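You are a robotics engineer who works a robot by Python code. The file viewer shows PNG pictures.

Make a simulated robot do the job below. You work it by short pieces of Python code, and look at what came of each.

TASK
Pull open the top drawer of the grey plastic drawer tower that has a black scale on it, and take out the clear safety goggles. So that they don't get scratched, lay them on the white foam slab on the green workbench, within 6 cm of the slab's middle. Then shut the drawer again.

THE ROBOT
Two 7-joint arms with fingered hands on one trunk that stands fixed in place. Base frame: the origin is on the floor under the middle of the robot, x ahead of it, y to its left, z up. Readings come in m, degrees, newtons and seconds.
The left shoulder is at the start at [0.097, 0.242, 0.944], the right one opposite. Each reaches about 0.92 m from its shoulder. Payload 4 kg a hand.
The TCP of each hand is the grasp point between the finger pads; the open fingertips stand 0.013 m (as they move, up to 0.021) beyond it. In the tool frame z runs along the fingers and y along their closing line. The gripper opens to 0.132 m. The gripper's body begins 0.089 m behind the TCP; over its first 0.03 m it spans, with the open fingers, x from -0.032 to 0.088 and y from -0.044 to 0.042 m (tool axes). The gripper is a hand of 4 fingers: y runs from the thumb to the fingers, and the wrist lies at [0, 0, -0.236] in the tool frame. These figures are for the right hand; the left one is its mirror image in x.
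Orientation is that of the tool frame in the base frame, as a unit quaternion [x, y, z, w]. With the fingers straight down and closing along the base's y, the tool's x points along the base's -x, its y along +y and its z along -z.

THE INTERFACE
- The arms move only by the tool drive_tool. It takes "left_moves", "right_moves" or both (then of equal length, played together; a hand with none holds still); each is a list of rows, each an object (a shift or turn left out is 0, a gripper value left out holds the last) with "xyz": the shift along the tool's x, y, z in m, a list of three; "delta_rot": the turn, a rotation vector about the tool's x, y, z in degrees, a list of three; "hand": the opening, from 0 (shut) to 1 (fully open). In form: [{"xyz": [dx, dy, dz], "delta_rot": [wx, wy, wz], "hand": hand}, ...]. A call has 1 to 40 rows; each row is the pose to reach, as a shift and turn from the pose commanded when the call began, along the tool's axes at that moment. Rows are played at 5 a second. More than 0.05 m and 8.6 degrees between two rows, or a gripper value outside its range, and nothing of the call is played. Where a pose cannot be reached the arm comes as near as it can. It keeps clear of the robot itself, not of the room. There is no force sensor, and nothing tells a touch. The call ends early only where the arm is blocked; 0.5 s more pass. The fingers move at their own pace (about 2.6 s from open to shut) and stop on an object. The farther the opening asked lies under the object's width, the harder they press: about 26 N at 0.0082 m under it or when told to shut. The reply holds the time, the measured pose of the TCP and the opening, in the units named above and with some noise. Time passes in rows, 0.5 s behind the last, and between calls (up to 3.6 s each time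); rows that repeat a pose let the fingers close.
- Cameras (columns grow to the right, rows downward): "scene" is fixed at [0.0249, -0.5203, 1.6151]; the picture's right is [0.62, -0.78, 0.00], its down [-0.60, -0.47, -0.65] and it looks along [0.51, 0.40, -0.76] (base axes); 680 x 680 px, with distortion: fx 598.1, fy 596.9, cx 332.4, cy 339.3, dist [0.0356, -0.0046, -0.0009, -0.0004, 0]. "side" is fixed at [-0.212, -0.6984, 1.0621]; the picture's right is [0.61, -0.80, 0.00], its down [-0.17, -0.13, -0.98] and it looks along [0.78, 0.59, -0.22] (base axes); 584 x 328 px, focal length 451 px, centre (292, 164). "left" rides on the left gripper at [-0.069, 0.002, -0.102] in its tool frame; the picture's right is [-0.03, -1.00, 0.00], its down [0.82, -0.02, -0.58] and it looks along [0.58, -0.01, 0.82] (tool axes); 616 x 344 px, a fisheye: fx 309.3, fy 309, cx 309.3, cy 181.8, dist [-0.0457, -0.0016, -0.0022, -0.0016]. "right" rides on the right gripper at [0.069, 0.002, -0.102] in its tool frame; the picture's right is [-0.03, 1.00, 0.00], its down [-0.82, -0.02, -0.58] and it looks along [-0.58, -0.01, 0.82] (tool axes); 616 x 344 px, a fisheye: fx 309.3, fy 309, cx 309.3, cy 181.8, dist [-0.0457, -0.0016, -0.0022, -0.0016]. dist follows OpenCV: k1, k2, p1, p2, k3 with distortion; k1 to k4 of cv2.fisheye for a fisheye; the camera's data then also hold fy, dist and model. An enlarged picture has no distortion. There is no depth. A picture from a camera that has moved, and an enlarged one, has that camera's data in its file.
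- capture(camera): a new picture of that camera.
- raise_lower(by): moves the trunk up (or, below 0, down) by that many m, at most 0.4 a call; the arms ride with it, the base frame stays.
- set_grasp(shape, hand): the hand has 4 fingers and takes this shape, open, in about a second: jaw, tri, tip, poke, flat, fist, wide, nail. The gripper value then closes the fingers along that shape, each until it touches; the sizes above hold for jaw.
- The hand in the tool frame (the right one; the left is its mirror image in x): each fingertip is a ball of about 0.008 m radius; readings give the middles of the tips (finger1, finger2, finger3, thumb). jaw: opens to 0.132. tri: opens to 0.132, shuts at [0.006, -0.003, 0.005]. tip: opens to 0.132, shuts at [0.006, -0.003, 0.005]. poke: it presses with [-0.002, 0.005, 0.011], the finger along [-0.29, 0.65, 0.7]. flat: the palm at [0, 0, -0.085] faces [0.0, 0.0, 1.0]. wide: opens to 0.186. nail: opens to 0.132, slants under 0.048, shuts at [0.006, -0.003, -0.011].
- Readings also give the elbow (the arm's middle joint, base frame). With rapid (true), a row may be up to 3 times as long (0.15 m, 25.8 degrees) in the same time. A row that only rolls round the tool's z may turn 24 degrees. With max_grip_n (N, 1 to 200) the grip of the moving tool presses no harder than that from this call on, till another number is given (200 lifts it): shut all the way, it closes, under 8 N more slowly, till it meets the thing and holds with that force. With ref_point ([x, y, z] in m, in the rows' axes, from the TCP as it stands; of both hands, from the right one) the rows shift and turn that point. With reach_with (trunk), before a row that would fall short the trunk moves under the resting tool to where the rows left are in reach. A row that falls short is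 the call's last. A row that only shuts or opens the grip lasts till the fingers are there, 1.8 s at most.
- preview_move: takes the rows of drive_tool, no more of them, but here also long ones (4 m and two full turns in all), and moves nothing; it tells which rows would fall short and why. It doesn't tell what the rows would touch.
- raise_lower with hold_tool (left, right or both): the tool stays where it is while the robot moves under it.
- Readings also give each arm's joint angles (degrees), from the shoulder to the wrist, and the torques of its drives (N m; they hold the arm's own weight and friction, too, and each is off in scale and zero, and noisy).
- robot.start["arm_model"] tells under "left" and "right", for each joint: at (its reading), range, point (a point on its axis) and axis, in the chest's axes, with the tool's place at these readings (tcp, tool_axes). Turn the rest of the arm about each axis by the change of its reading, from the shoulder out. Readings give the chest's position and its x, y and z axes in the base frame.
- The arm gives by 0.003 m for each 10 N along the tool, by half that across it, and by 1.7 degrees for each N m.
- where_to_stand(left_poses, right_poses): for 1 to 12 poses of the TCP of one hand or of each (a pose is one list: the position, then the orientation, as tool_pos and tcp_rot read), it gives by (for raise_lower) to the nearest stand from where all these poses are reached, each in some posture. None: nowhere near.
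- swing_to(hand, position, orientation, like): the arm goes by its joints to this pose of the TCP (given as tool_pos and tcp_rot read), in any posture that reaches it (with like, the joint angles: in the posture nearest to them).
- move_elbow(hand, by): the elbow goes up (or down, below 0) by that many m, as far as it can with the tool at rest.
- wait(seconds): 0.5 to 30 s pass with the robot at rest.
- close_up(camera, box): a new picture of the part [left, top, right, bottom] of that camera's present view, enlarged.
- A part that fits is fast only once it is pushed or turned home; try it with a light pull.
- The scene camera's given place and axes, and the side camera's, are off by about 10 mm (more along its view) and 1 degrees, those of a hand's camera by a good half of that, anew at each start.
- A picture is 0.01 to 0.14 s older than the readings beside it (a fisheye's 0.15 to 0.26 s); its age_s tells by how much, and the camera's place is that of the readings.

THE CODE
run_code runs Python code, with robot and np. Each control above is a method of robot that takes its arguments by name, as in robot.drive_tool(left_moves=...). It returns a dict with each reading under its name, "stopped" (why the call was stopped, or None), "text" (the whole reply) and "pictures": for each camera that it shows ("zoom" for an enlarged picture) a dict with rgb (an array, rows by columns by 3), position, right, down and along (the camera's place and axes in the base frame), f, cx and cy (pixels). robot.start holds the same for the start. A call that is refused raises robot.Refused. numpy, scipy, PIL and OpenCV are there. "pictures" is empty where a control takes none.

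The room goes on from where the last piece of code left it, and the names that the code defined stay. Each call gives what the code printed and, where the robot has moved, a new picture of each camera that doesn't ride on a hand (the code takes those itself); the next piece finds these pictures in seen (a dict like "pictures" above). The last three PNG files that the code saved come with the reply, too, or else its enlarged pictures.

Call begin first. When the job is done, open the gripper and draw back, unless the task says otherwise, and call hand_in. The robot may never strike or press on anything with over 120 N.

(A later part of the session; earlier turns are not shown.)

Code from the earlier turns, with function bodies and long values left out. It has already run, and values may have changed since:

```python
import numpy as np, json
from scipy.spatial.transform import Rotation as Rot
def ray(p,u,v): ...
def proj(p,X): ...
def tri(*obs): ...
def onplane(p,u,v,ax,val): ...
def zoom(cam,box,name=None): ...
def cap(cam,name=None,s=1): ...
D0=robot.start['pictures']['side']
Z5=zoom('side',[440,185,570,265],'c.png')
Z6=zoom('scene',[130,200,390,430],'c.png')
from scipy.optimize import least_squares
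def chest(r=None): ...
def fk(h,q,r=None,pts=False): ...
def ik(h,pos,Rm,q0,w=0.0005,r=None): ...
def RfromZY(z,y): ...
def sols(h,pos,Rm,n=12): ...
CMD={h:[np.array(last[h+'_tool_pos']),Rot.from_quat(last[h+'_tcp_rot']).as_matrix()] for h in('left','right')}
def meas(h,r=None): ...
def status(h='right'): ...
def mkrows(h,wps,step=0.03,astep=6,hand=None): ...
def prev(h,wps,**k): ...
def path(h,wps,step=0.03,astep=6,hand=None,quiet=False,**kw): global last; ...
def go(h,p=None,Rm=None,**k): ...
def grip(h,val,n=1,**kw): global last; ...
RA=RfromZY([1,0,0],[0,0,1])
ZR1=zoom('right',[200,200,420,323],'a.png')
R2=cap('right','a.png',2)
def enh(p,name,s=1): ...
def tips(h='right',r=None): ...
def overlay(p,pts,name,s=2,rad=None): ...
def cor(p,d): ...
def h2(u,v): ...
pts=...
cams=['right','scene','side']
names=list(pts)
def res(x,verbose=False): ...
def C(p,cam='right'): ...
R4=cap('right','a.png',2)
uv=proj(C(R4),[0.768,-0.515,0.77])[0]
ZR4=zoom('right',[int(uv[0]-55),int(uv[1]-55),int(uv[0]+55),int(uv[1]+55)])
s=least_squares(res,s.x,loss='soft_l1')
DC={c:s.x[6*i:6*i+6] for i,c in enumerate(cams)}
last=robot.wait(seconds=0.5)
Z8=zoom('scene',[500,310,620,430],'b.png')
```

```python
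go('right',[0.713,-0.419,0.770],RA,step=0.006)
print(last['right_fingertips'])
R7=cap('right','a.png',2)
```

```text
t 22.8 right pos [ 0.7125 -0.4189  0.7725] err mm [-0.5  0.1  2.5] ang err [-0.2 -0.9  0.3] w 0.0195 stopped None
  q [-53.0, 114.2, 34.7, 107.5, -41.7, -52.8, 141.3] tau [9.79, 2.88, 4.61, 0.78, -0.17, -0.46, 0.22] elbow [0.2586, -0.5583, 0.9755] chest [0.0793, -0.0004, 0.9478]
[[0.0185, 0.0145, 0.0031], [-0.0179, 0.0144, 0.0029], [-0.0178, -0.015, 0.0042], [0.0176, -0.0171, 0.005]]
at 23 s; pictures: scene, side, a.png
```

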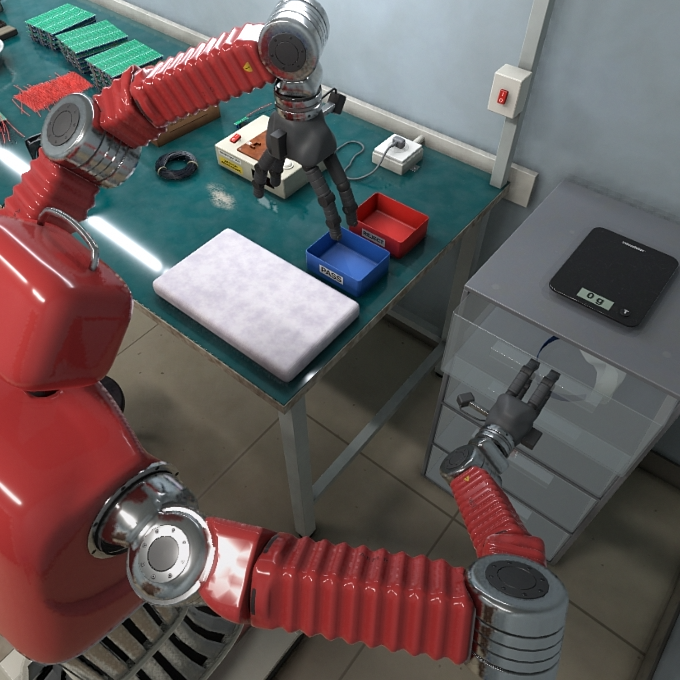

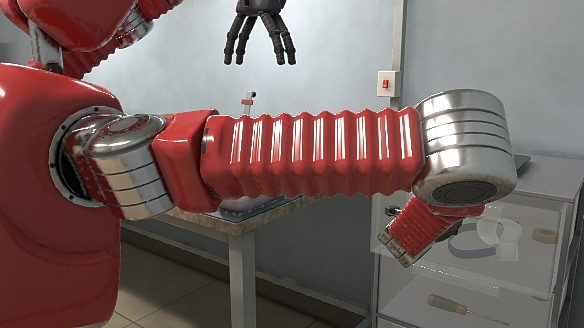

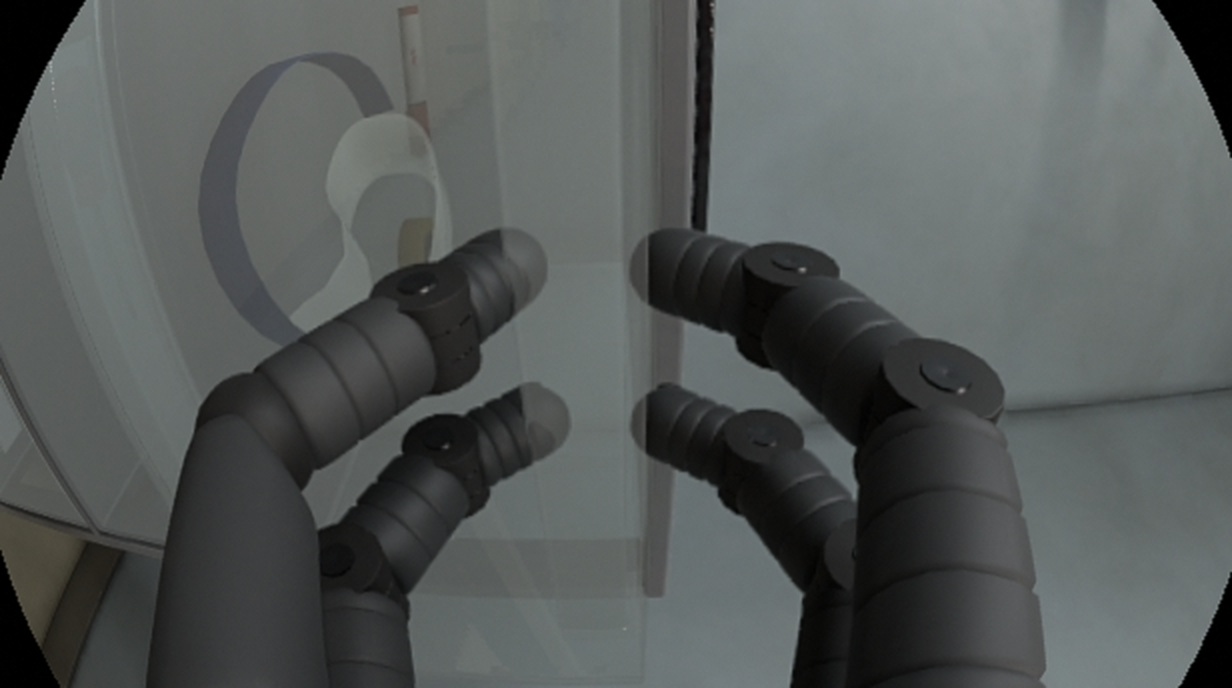

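```python
print('strap far top',tri((C(Z5,'side'),200,128),(C(R2),*h2(448,73))))
print('strap near top',tri((C(Z5,'side'),279,218),(C(R2),*h2(409,234)),(C(ZR1),*h2(401,453))))
print('strap near bot',tri((C(Z5,'side'),281,250),(C(R2),*h2(384,238)),(C(ZR1),*h2(400,414))))
prev('right',[([0.47,-0.419,0.771],RA)])
go('right',[0.593,-0.419,0.771],RA,step=0.01)
R7=cap('right','a.png',2)
```

```text
strap far top (array([ 1.0093, -0.4105,  0.6557]), [0.0028, 0.0028])
strap near top (array([ 0.8852, -0.4873,  0.6536]), [0.0011, 0.0019, 0.0009])
strap near bot (array([ 0.8866, -0.4897,  0.6349]), [0.0005, 0.0007, 0.0006])
every row is in reach
right fingertips at the last pose, as now bent (base frame): [[0.472, -0.401, 0.787], [0.472, -0.437, 0.787], [0.473, -0.437, 0.758], [0.474, -0.401, 0.756]]
t 25.7 right pos [ 0.5939 -0.4203  0.7734] err mm [ 0.9 -1.3  2.4] ang err [-0.2 -0.7  0.2] w 0.0194 stopped None
  q [-44.8, 90.6, 28.5, 127.5, -48.2, -49.4, 126.3] tau [7.37, 4.8, 6.34, 3.13, -1.08, -1.03, 0.29] elbow [0.1249, -0.5957, 0.9266] chest [0.0794, -0.0005, 0.9478]
at 26 s; pictures: scene, side, a.png
```

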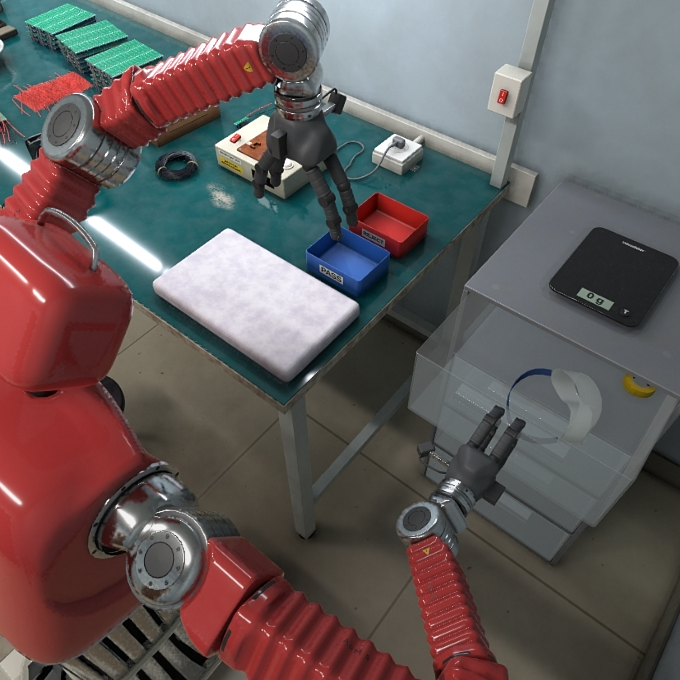

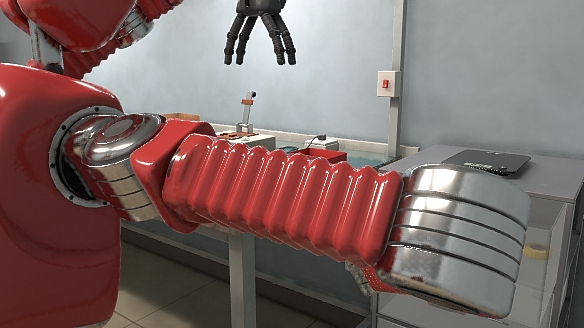

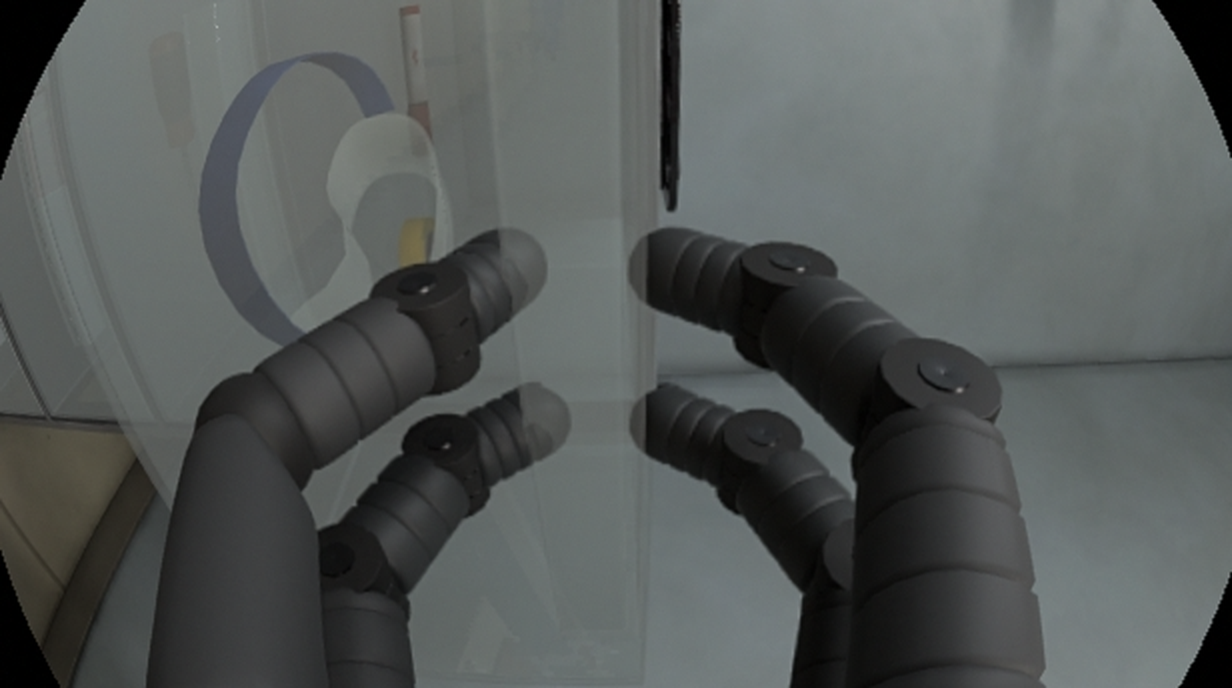

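```python
x=0.593
while x>0.505:
    x-=0.01
    go('right',[x,-0.4195,0.771],RA,step=0.005,quiet=True)
    p,Rm=meas('right');e=p-CMD['right'][0]
    print(round(x,3),(e*1000).round(1),last['right_grip_width'],last['right_joint torques'])
    if e[0]>0.0028 or last['stopped']: break
status()
R7=cap('right','a.png',2)
```

```text
0.583 [ 0.1 -0.1  2.4] 0.0196 [6.9, 4.62, 6.52, 3.66, -1.04, -1.13, 0.22]
0.573 [-0.5 -0.5  0.7] 0.0197 [5.96, 4.6, 5.92, 2.57, -0.65, -1.25, 0.26]
0.563 [-1.1  0.   1.4] 0.0197 [4.99, 4.38, 5.87, 4.07, -0.77, -0.95, 0.16]
0.553 [-0.6  0.4  1.3] 0.0197 [4.61, 4.79, 5.82, 3.73, -0.7, -1.12, 0.26]
0.543 [-1.  -0.7  2.2] 0.02 [4.54, 4.15, 6.77, 4.41, -0.88, -1.29, 0.18]
0.533 [1.  0.7 0.4] 0.02 [4.01, 3.23, 5.8, 4.37, -0.82, -1.1, 0.25]
0.523 [-0.9 -0.6 -0.5] 0.02 [3.12, 3.89, 6.67, 4.96, -0.72, -1.15, 0.17]
0.513 [0.1 0.1 1. ] 0.02 [2.54, 4.08, 6.32, 6.35, -1.0, -0.87, 0.18]
0.503 [ 0.5 -0.1  0.5] 0.02 [2.29, 4.06, 6.61, 5.85, -0.78, -1.1, 0.16]
t 32.6 right pos [ 0.5035 -0.4196  0.7715] err mm [ 0.5 -0.1  0.5] ang err [-0.2 -0.9  0.3] w 0.02 stopped None
  q [-45.1, 64.0, 31.7, 138.7, -52.6, -34.3, 112.2] tau [2.29, 4.06, 6.61, 5.85, -0.78, -1.1, 0.16] elbow [-0.0166, -0.5661, 0.8533] chest [0.08, -0.0003, 0.946]
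at 33 s; pictures: scene, side, a.png
```

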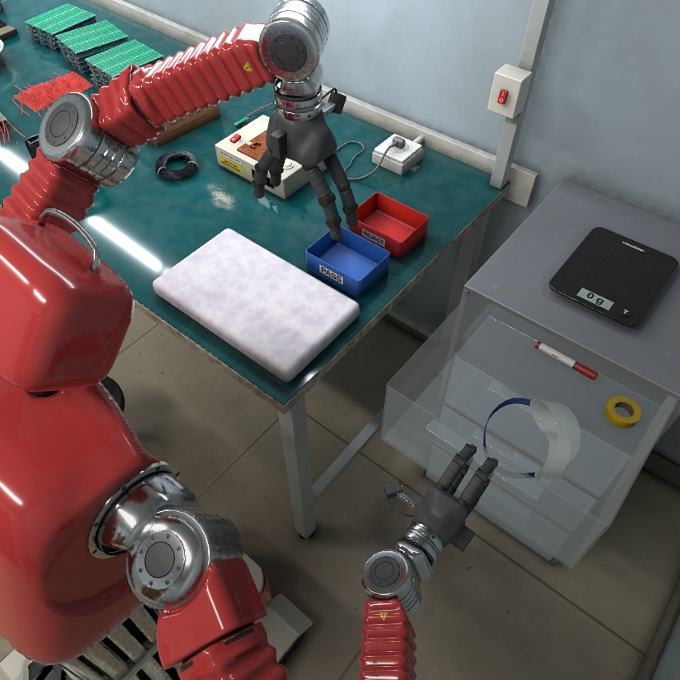

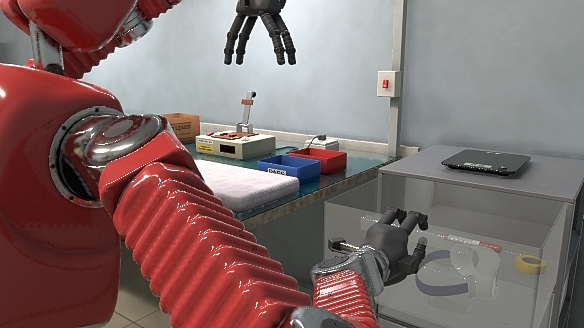

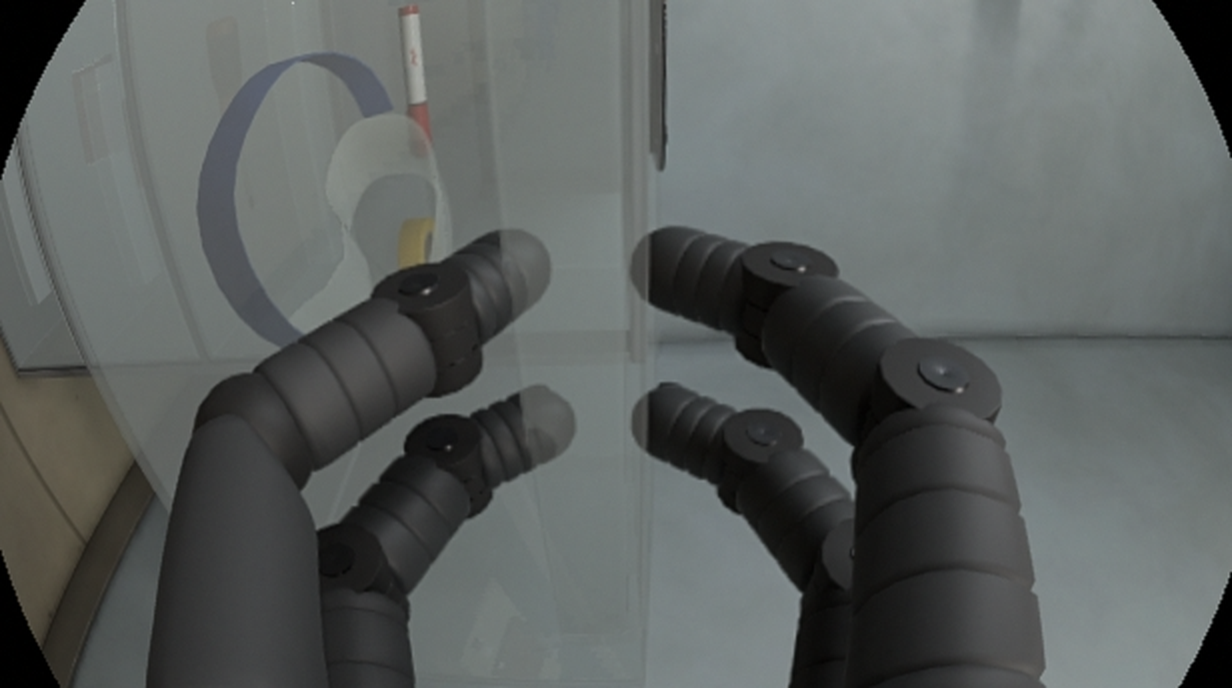

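```python
grip('right',0.42,n=2)
go('right',[0.470,-0.425,0.771],RA,step=0.01)
RD=RfromZY([0,0,-1],[0,1,0])
prev('right',[([0.47,-0.47,0.86],RA),([0.52,-0.47,0.93],RA),([0.62,-0.45,0.93],RD)])
Z9=zoom('scene',[460,370,610,520],'a.png')
```

```text
t 34.4 right pos [ 0.503  -0.4206  0.7718] err mm [ 0.  -1.1  0.8] ang err [ 0.   0.1 -0.1] w 0.0546 stopped None
  q [-46.5, 64.3, 33.3, 139.3, -50.2, -34.5, 110.9] tau [0.98, 4.86, 4.51, 4.53, -0.43, -0.25, 0.12] elbow [-0.0117, -0.5674, 0.8536] chest [0.0797, -0.0003, 0.946]
t 35.6 right pos [ 0.4686 -0.4258  0.7731] err mm [-1.4 -0.8  2.1] ang err [-0.2  0.1 -0.1] w 0.0546 stopped None
  q [-50.0, 55.3, 36.8, 141.9, -54.0, -27.9, 110.9] tau [-0.6, 3.77, 4.31, 4.62, -0.39, -0.18, 0.16] elbow [-0.0651, -0.5422, 0.8472] chest [0.0796, -0.0002, 0.946]
every row is in reach
right fingertips at the last pose, as now bent (base frame): [[0.601, -0.415, 0.927], [0.637, -0.415, 0.927], [0.637, -0.486, 0.927], [0.6, -0.485, 0.927]]
at 36 s; pictures: scene, side, a.png
```

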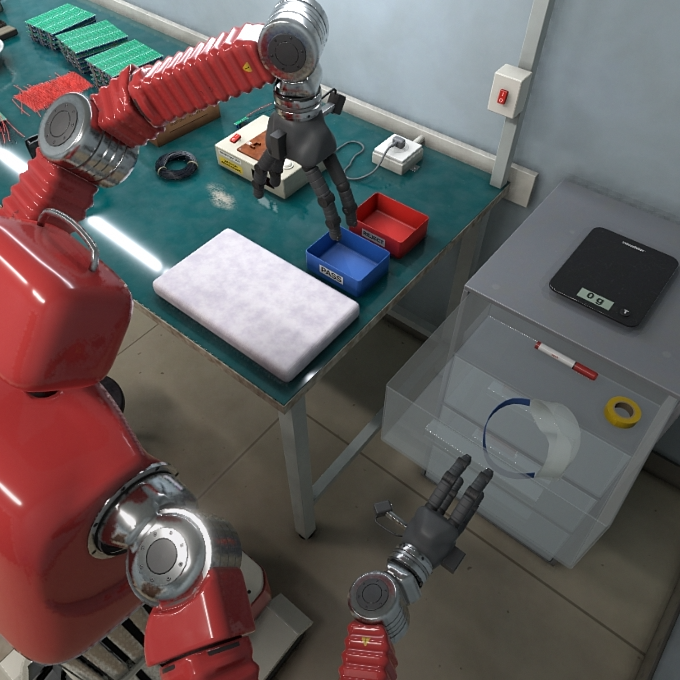

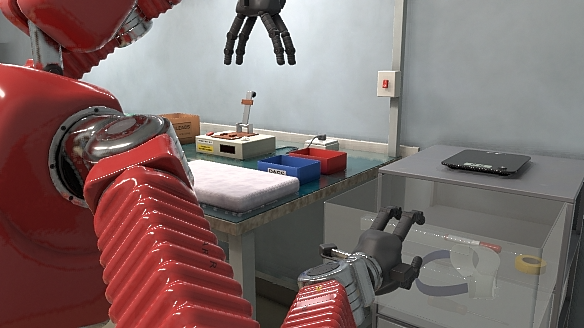

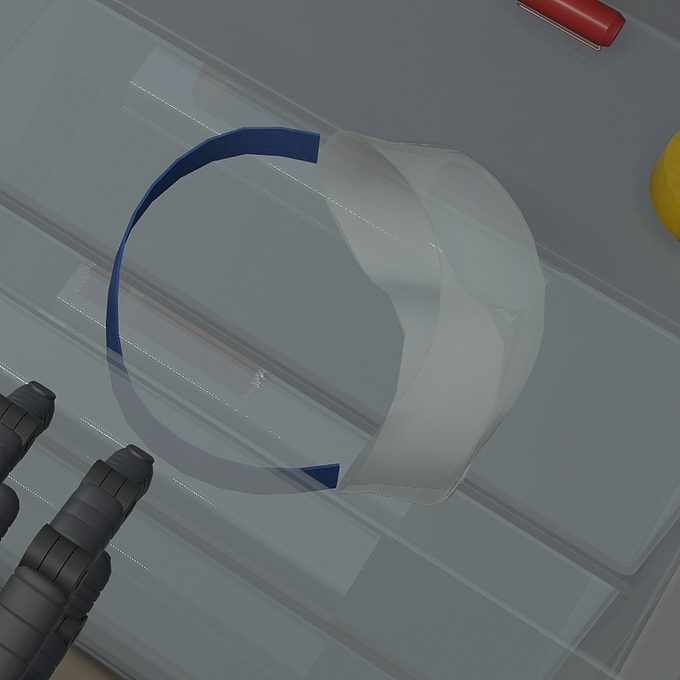

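```python
Z10=zoom('side',[405,225,525,315],'b.png')
path('right',[([0.468,-0.47,0.87],RA),([0.52,-0.47,0.94],RA)],step=0.025)
go('right',[0.62,-0.46,0.90],RD,astep=5)
last=robot.wait(seconds=0.5)
G1=cap('right','a.png',2)
```

```text
t 37.8 right pos [ 0.5181 -0.4689  0.9418] err mm [-1.9  1.1  1.8] ang err [-0.1  0.3  0. ] w 0.0544 stopped None
  q [-63.2, 63.5, 86.4, 140.2, 13.5, -24.6, 76.0] tau [1.02, 2.23, 5.08, 0.07, -0.29, 0.19, 0.15] elbow [-0.0247, -0.5735, 0.9116] chest [0.0804, 0.0012, 0.9372]
t 43.1 right pos [ 0.6191 -0.46    0.9022] err mm [-0.9  0.   2.2] ang err [0.3 0.  0. ] w 0.0544 stopped None
  q [-40.1, 126.8, 73.0, 67.9, 104.3, -104.9, -76.2] tau [12.62, 4.59, 5.01, -1.26, 0.08, 0.12, 0.12] elbow [0.3063, -0.5044, 1.0505] chest [0.0824, 0.0008, 0.9371]
at 44 s; pictures: scene, side, b.png, a.png
```

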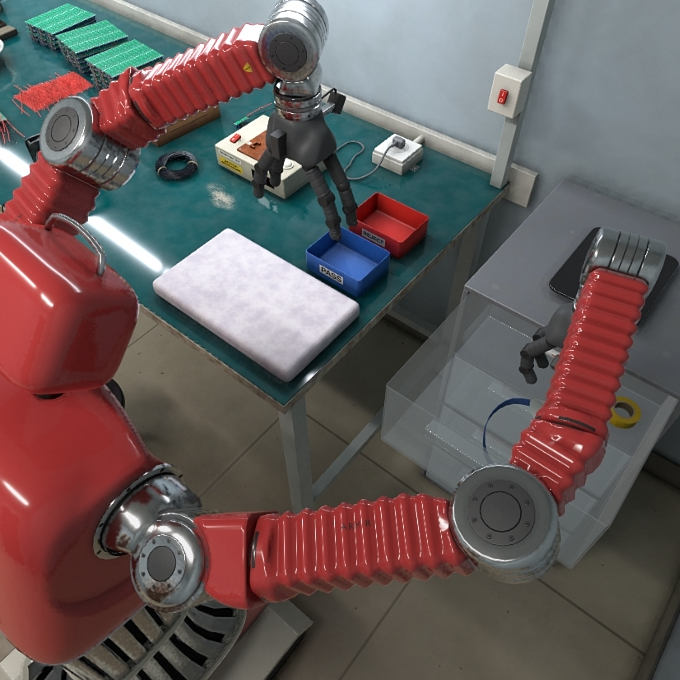

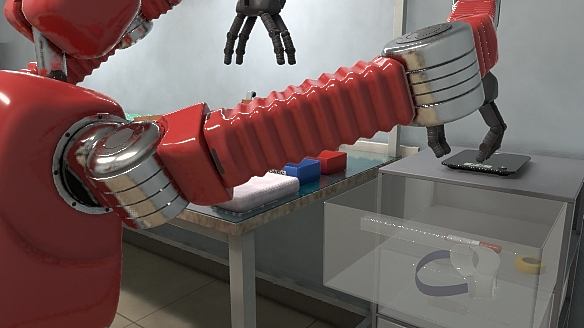

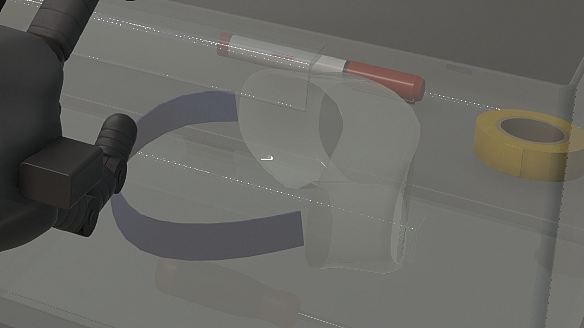

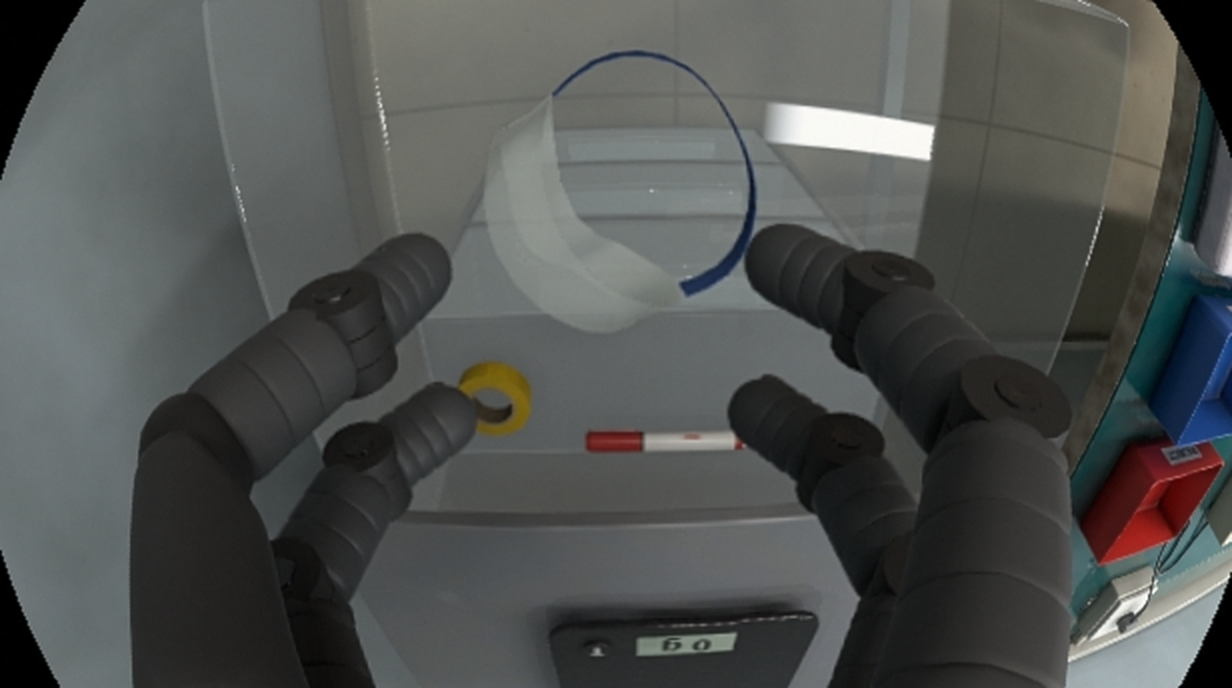

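```python
GZ1=zoom('right',[225,10,395,180]);enh(GZ1,'a.png',2)
enh(Z10,'b.png',2);enh(Z9,'c.png',2)
```

```text
at 44 s; pictures: a.png, b.png, c.png
```

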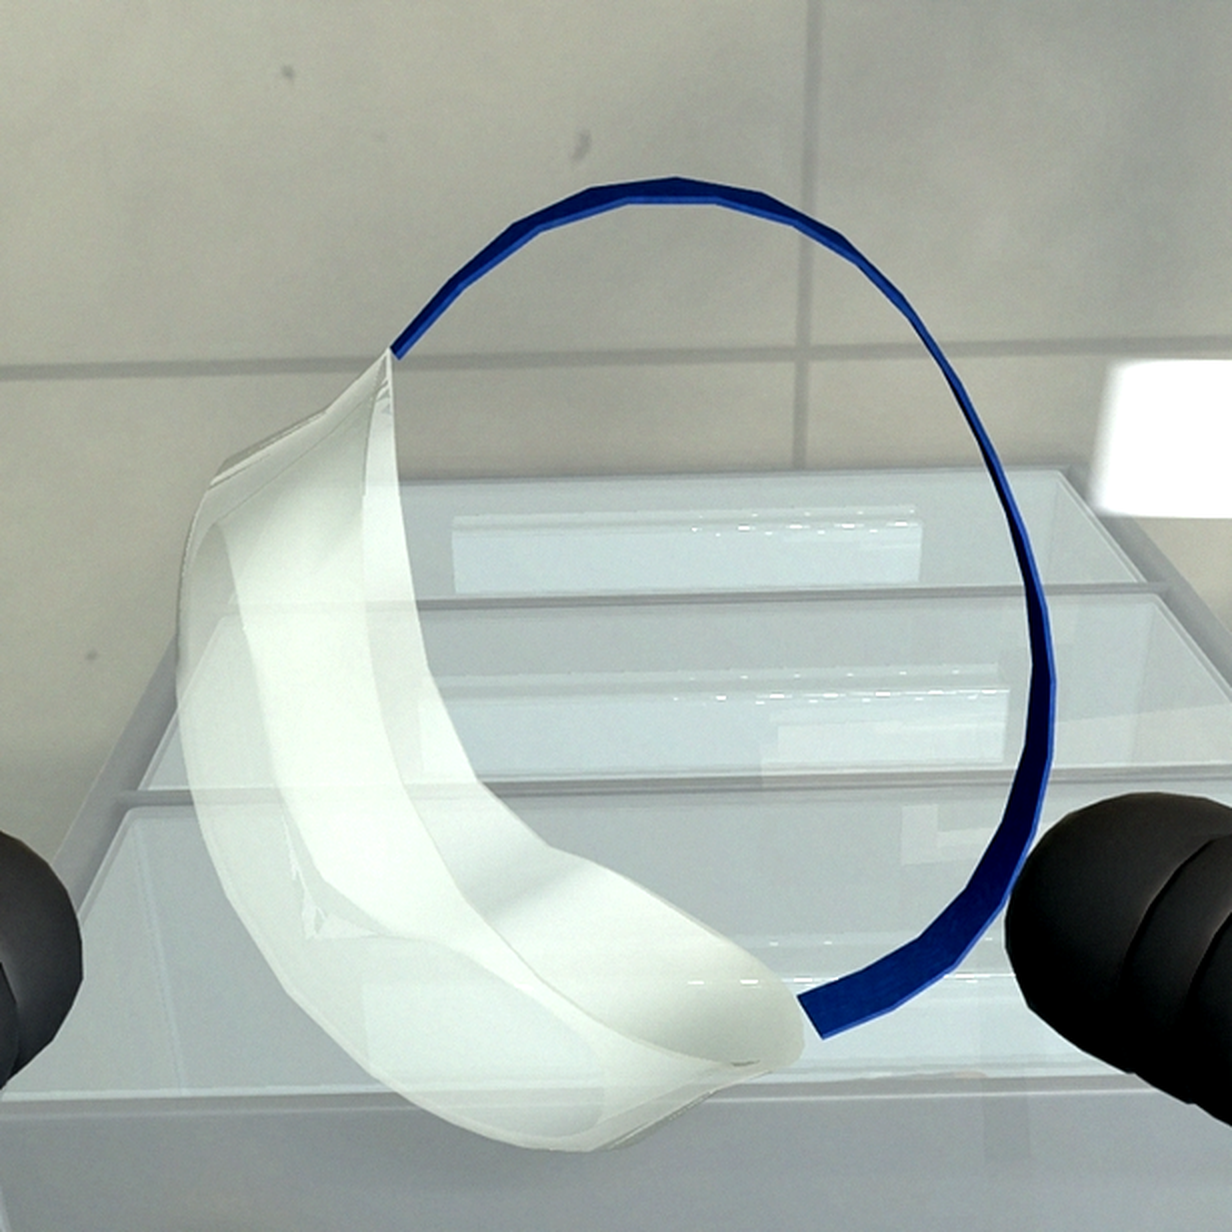

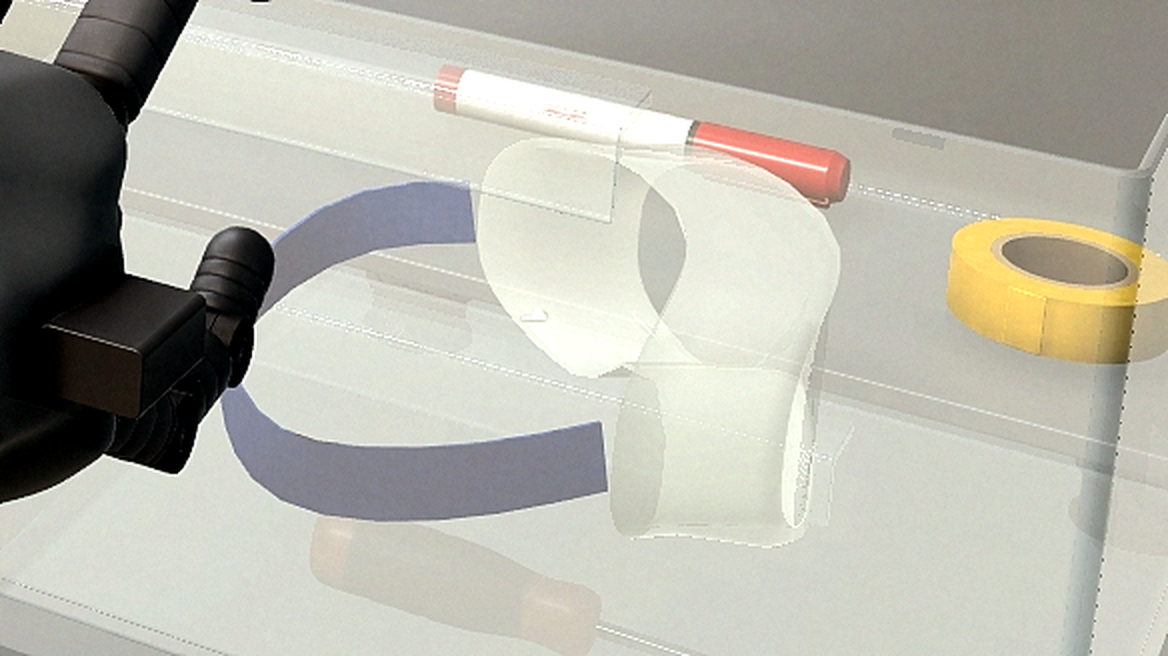

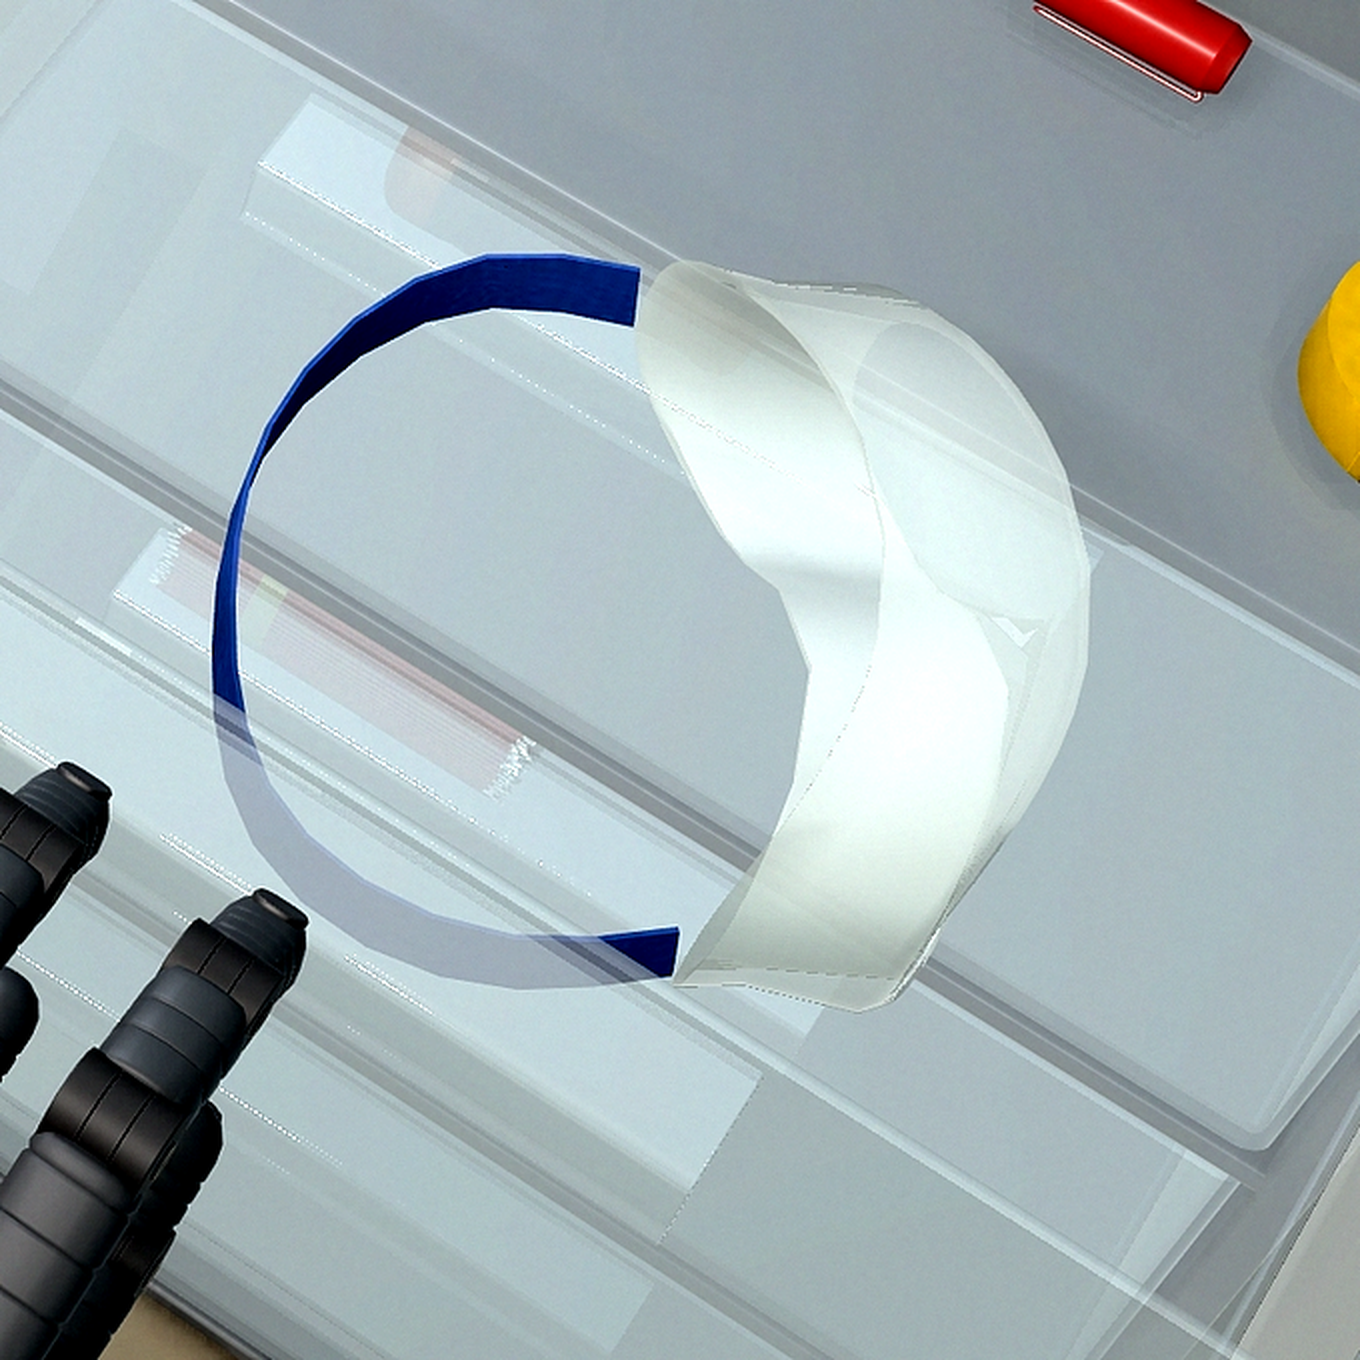

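```python
g=C(GZ1);sc=C(Z9,'scene');sd=C(Z10,'side')
A,e=tri((g,*h2(823,1038)),(sc,*h2(640,267)),(sd,*h2(470,182)));print('far top',A,e)
print('far bot',tri((g,*h2(798,996)),(sc,*h2(635,326)),(sd,*h2(474,241))))
B,e=tri((g,*h2(398,357)),(sc,*h2(679,928)),(sd,*h2(602,422)));print('near top',B,e)
print('near bot',tri((g,*h2(392,347)),(sc,*h2(675,976)),(sd,*h2(608,490))))
print('nose front',tri((g,*h2(312,935)),(sc,*h2(1027,645))))
print('nose back A',tri((g,*h2(552,848)),(sc,*h2(775,587))))
print('nose back B',tri((g,*h2(480,782)),(sc,*h2(808,665))))
print('marker end',tri((C(G1),*h2(587,441)),(sc,*h2(1235,65)),(sd,*h2(843,178))))
# top outline by plane sweep
rim_g=[(365,500),(368,620),(382,740),(420,830),(470,905),(550,980),(650,1040),(730,1062)]
lens_g=[(205,495),(180,600),(180,720),(215,870),(290,995),(400,1092),(520,1145),(600,1148)]
rim_s=[(760,300),(830,380),(872,470),(884,560),(870,680),(815,775),(770,850)]
lens_s=[(920,305),(1010,385),(1070,490),(1088,590),(1080,700),(1020,815),(950,915)]
def curve_match(G,S):
    out=[]
    for uv in G:
        best=None
        for z in np.arange(0.60,0.72,0.001):
            X=onplane(g,*h2(*uv),2,z);q=proj(sc,X)[0]*2
            Sx=np.array(S,float);d=1e9
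            for a,b in zip(Sx[:-1],Sx[1:]):
                t=np.clip((q-a)@(b-a)/((b-a)@(b-a)),0,1);d=min(d,np.linalg.norm(a+t*(b-a)-q))
            if best is None or d<best[0]: best=(d,X)
        print(uv,round(best[0],1),best[1])
curve_match(rim_g,rim_s);curve_match(lens_g,lens_s)
```

```text
far top [ 0.7447 -0.4114  0.6547] [0.0014, 0.0011, 0.0017]
far bot (array([ 0.7442, -0.4149,  0.6364]), [0.0018, 0.0018, 0.0026])
near top [ 0.6134 -0.4885  0.6535] [0.0005, 0.0011, 0.0012]
near bot (array([ 0.6152, -0.4915,  0.6342]), [0.0006, 0.0017, 0.0018])
nose front (array([ 0.7259, -0.5164,  0.6376]), [0.0026, 0.0026])
nose back A (array([ 0.7211, -0.4678,  0.6121]), [0.0004, 0.0004])
nose back B (array([ 0.701 , -0.4818,  0.6234]), [0.0002, 0.0002])
marker end (array([ 0.8988, -0.4855,  0.6216]), [0.001, 0.0012, 0.002])
(365, 500) 1.3 [ 0.635  -0.4957  0.66  ]
(368, 620) 0.2 [ 0.651  -0.4954  0.674 ]
(382, 740) 0.0 [ 0.6664 -0.4931  0.689 ]
(420, 830) 1.4 [ 0.6745 -0.486   0.708 ]
(470, 905) 3.0 [ 0.7185 -0.4841  0.645 ]
(550, 980) 0.2 [ 0.7206 -0.4674  0.674 ]
(650, 1040) 0.2 [ 0.7395 -0.4482  0.665 ]
(730, 1062) 23.4 [ 0.751  -0.4313  0.655 ]
(205, 495) 56.1 [ 0.6309 -0.5209  0.67  ]
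(180, 600) 0.4 [ 0.6502 -0.5293  0.663 ]
(180, 720) 0.5 [ 0.6669 -0.5296  0.676 ]
(215, 870) 0.0 [ 0.6925 -0.5263  0.682 ]
(290, 995) 0.1 [ 0.7063 -0.5116  0.704 ]
(400, 1092) 6.9 [ 0.7801 -0.5063  0.616 ]
(520, 1145) 0.0 [ 0.7925 -0.4785  0.621 ]
(600, 1148) 12.5 [ 0.786  -0.4594  0.633 ]
at 44 s; pictures: none, as the robot has not moved
```

```python
print('block end',onplane(C(Z8,'scene'),333,550,2,0.785),onplane(C(Z8,'scene'),280,620,2,0.785))
z6=C(Z6,'scene')
print('slab corner',tri((z6,410,489),(C(D0,'side'),243,197)), tri((z6,598,310),(C(D0,'side'),297,178)))
cs=np.array([onplane(z6,*uv,2,0.795) for uv in [(254,110),(59,253),(410,492),(602,308)]]);print(cs,cs.mean(0))
print('rim mid',onplane(g,*h2(470,905),2,0.678),'lens mid',onplane(g,*h2(275,975),2,0.678))
tt=np.array([A[0]-B[0],A[1]-B[1],0]);tt/=np.linalg.norm(tt);nn=np.array([tt[1],-tt[0],0]);M=(A+B)/2
print(tt,nn,M)
for uv in [(470,905),(275,975),(420,830),(550,980),(215,870),(400,1092)]:
    X=onplane(g,*h2(*uv),2,0.678)-M;print(uv,X@tt,X@nn)
X=onplane(g,*h2(960,390),2,0.654)-M;print('strap back',X@tt,X@nn)
RG=RfromZY([0,0,-1],-nn)
GC=M+0.057*nn;print(GC)
prev('right',[([GC[0],GC[1],0.82],RG),([GC[0],GC[1],0.66],RG),([GC[0],GC[1],0.72],RG),([GC[0]-0.03,GC[1],0.80],RG),([GC[0]-0.06,GC[1],0.92],RG)])
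prev('left',[([0.45,0.42,1.08],None)])
```

```text
block end [ 0.6638 -0.4694  0.785 ] [ 0.6329 -0.4682  0.785 ]
slab corner (array([ 0.4331, -0.0828,  0.7962]), [0.0002, 0.0002]) (array([ 0.6303, -0.0792,  0.7946]), [0.0038, 0.0038])
[[ 0.6297  0.26    0.795 ]
 [ 0.4297  0.2599  0.795 ]
 [ 0.4318 -0.0836  0.795 ]
 [ 0.6356 -0.0835  0.795 ]] [0.5317 0.0882 0.795 ]
rim mid [ 0.7026 -0.4813  0.678 ] lens mid [ 0.716  -0.5191  0.678 ]
[0.8622 0.5066 0.    ] [ 0.5066 -0.8622  0.    ] [ 0.679  -0.45    0.6541]
(470, 905) 0.004428746177875605 0.038942976655395777
(275, 975) -0.0031267411989829726 0.07830085335454882
(420, 830) -0.012537313372725439 0.03824006238446025
(550, 980) 0.025301780248098107 0.034868506625853064
(215, 870) -0.025944048875189835 0.07436596620802574
(400, 1092) 0.030430449436656695 0.07334918959111965
strap back -0.021486258899543132 -0.07740925458476806
[ 0.7079 -0.4991  0.6541]
every row is in reach
right fingertips at the last pose, as now bent (base frame): [[0.613, -0.478, 0.917], [0.645, -0.46, 0.917], [0.681, -0.521, 0.917], [0.648, -0.539, 0.917]]
left hand would fall short: row 13, 14, 15, 16 (row 13: joint 1, 6 at its end (1 is at the shoulder); short by 0.016 m and 0.0 degrees; another posture of the arm reaches the last pose; with reach_with the robot looks for a place from which the rows are in reach)
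left fingertips at the last pose, as now bent (base frame): [[0.467, 0.494, 1.074], [0.431, 0.494, 1.074], [0.431, 0.346, 1.074], [0.467, 0.346, 1.074]]
at 44 s; pictures: scene, side
```

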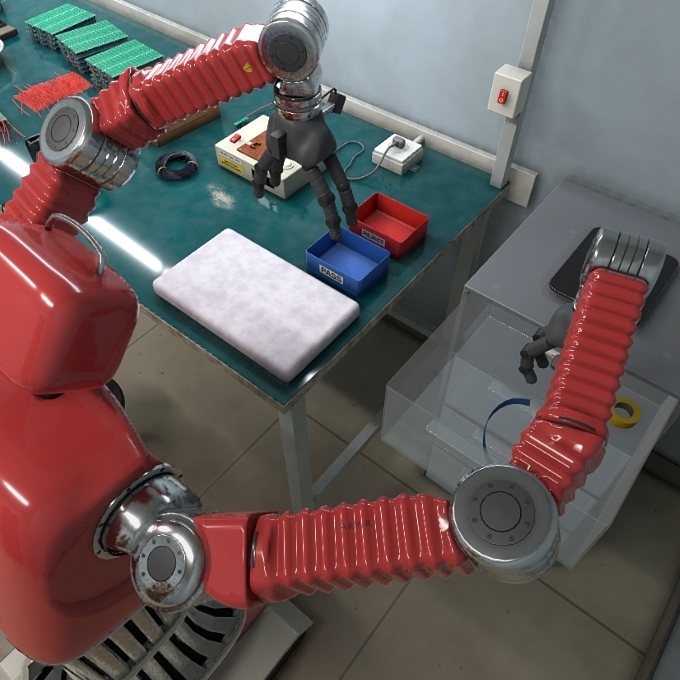

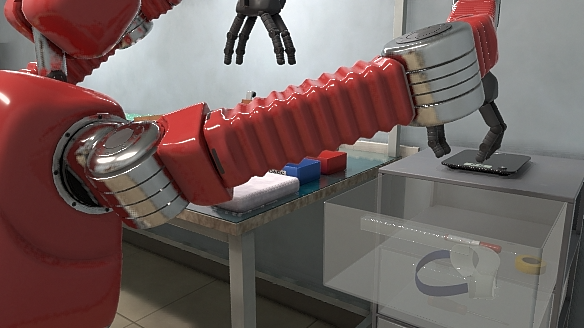

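```python
CMD['left']=list(meas('left'));print(CMD['left'])
RL=RfromZY([0,0,-1],[-1,0,0]);print(RL)
RL2=Rot.from_rotvec([-np.radians(15),0,0]).as_matrix()@RL;print(RL2)
for Rm in (RL,RL2):
  for p in ([0.50,0.42,1.0],[0.45,0.45,1.0]):
    prev('left',[(p,Rm)])
```

```text
[array([ 0.5425, -0.042 ,  1.0655]), array([[-1.   ,  0.   , -0.002],
       [-0.   ,  1.   ,  0.002],
       [ 0.002,  0.002, -1.   ]])]
[[-0. -1.  0.]
 [-1.  0.  0.]
 [-0.  0. -1.]]
[[ 0.     -1.      0.    ]
 [-0.9659  0.     -0.2588]
 [ 0.2588  0.     -0.9659]]
every row is in reach
left fingertips at the last pose, as now bent (base frame): [[0.425, 0.438, 0.996], [0.425, 0.402, 0.996], [0.573, 0.402, 0.996], [0.573, 0.438, 0.996]]
left hand would fall short: row 16, 17 (row 16: joint 1, 6 at its end (1 is at the shoulder); short by 0.011 m and 2.0 degrees; another posture of the arm reaches the last pose; with reach_with the robot looks for a place from which the rows are in reach)
left fingertips at the last pose, as now bent (base frame): [[0.375, 0.467, 0.995], [0.375, 0.431, 0.995], [0.523, 0.432, 0.996], [0.523, 0.468, 0.996]]
every row is in reach
left fingertips at the last pose, as now bent (base frame): [[0.425, 0.436, 0.991], [0.425, 0.401, 1.0], [0.573, 0.401, 1.001], [0.573, 0.436, 0.991]]
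every row is in reach
left fingertips at the last pose, as now bent (base frame): [[0.375, 0.466, 0.991], [0.375, 0.431, 1.0], [0.523, 0.431, 1.001], [0.523, 0.466, 0.991]]
at 44 s; pictures: scene, side
```

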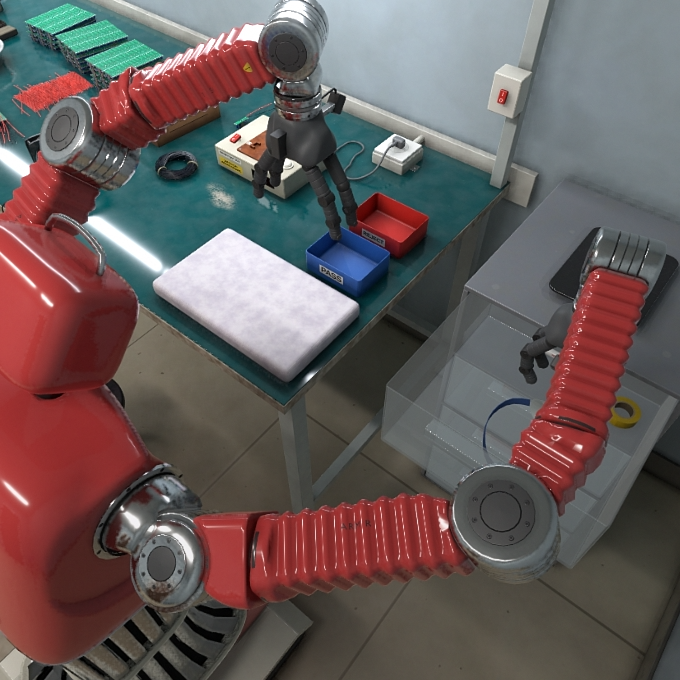

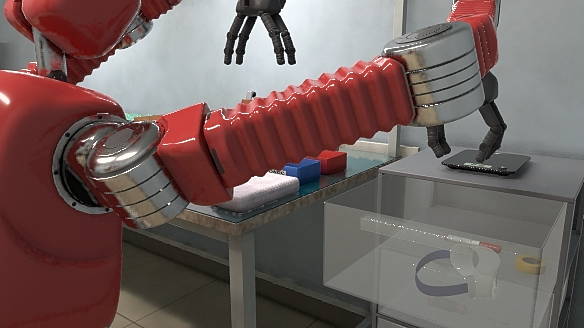

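```python
go('left',[0.50,0.44,1.0],RL2)
L1=cap('left','b.png',2)
path('right',[([GC[0]-0.03,GC[1],0.86],RG),([GC[0],GC[1],0.80],RG)],step=0.02,astep=5,hand=0.65)
last=robot.wait(seconds=0.5)
G2=cap('right','a.png',2)
overlay(C(G2),[A,B,[GC[0],GC[1],0.678],M+0.039*nn+[0,0,0.024],M+0.078*nn+[0,0,0.024]],'a.png')
```

```text
t 48.2 left pos [0.4996 0.4384 1.0014] err mm [-0.4 -1.6  1.4] ang err [-0.3  0.2 -0. ] w 0.1319 stopped None
  q [155.2, 65.3, -105.3, 80.3, -58.7, 115.2, 24.2] tau [10.5, -10.45, 4.74, -2.91, 0.32, -0.06, -0.13] elbow [0.2252, 0.5511, 1.0582] chest [0.0802, -0.0003, 0.941]
t 50.9 right pos [ 0.7066 -0.499   0.8007] err mm [-1.3  0.1  0.7] ang err [0.2 0.2 0.2] w 0.0841 stopped None
  q [-56.8, 141.5, 71.8, 34.4, 103.9, -95.2, -126.0] tau [15.74, 2.16, 3.05, -1.57, -0.01, 0.12, 0.12] elbow [0.3837, -0.4398, 1.003] chest [0.0805, -0.0001, 0.9409]
at 51 s; pictures: scene, side, b.png, a.png
```

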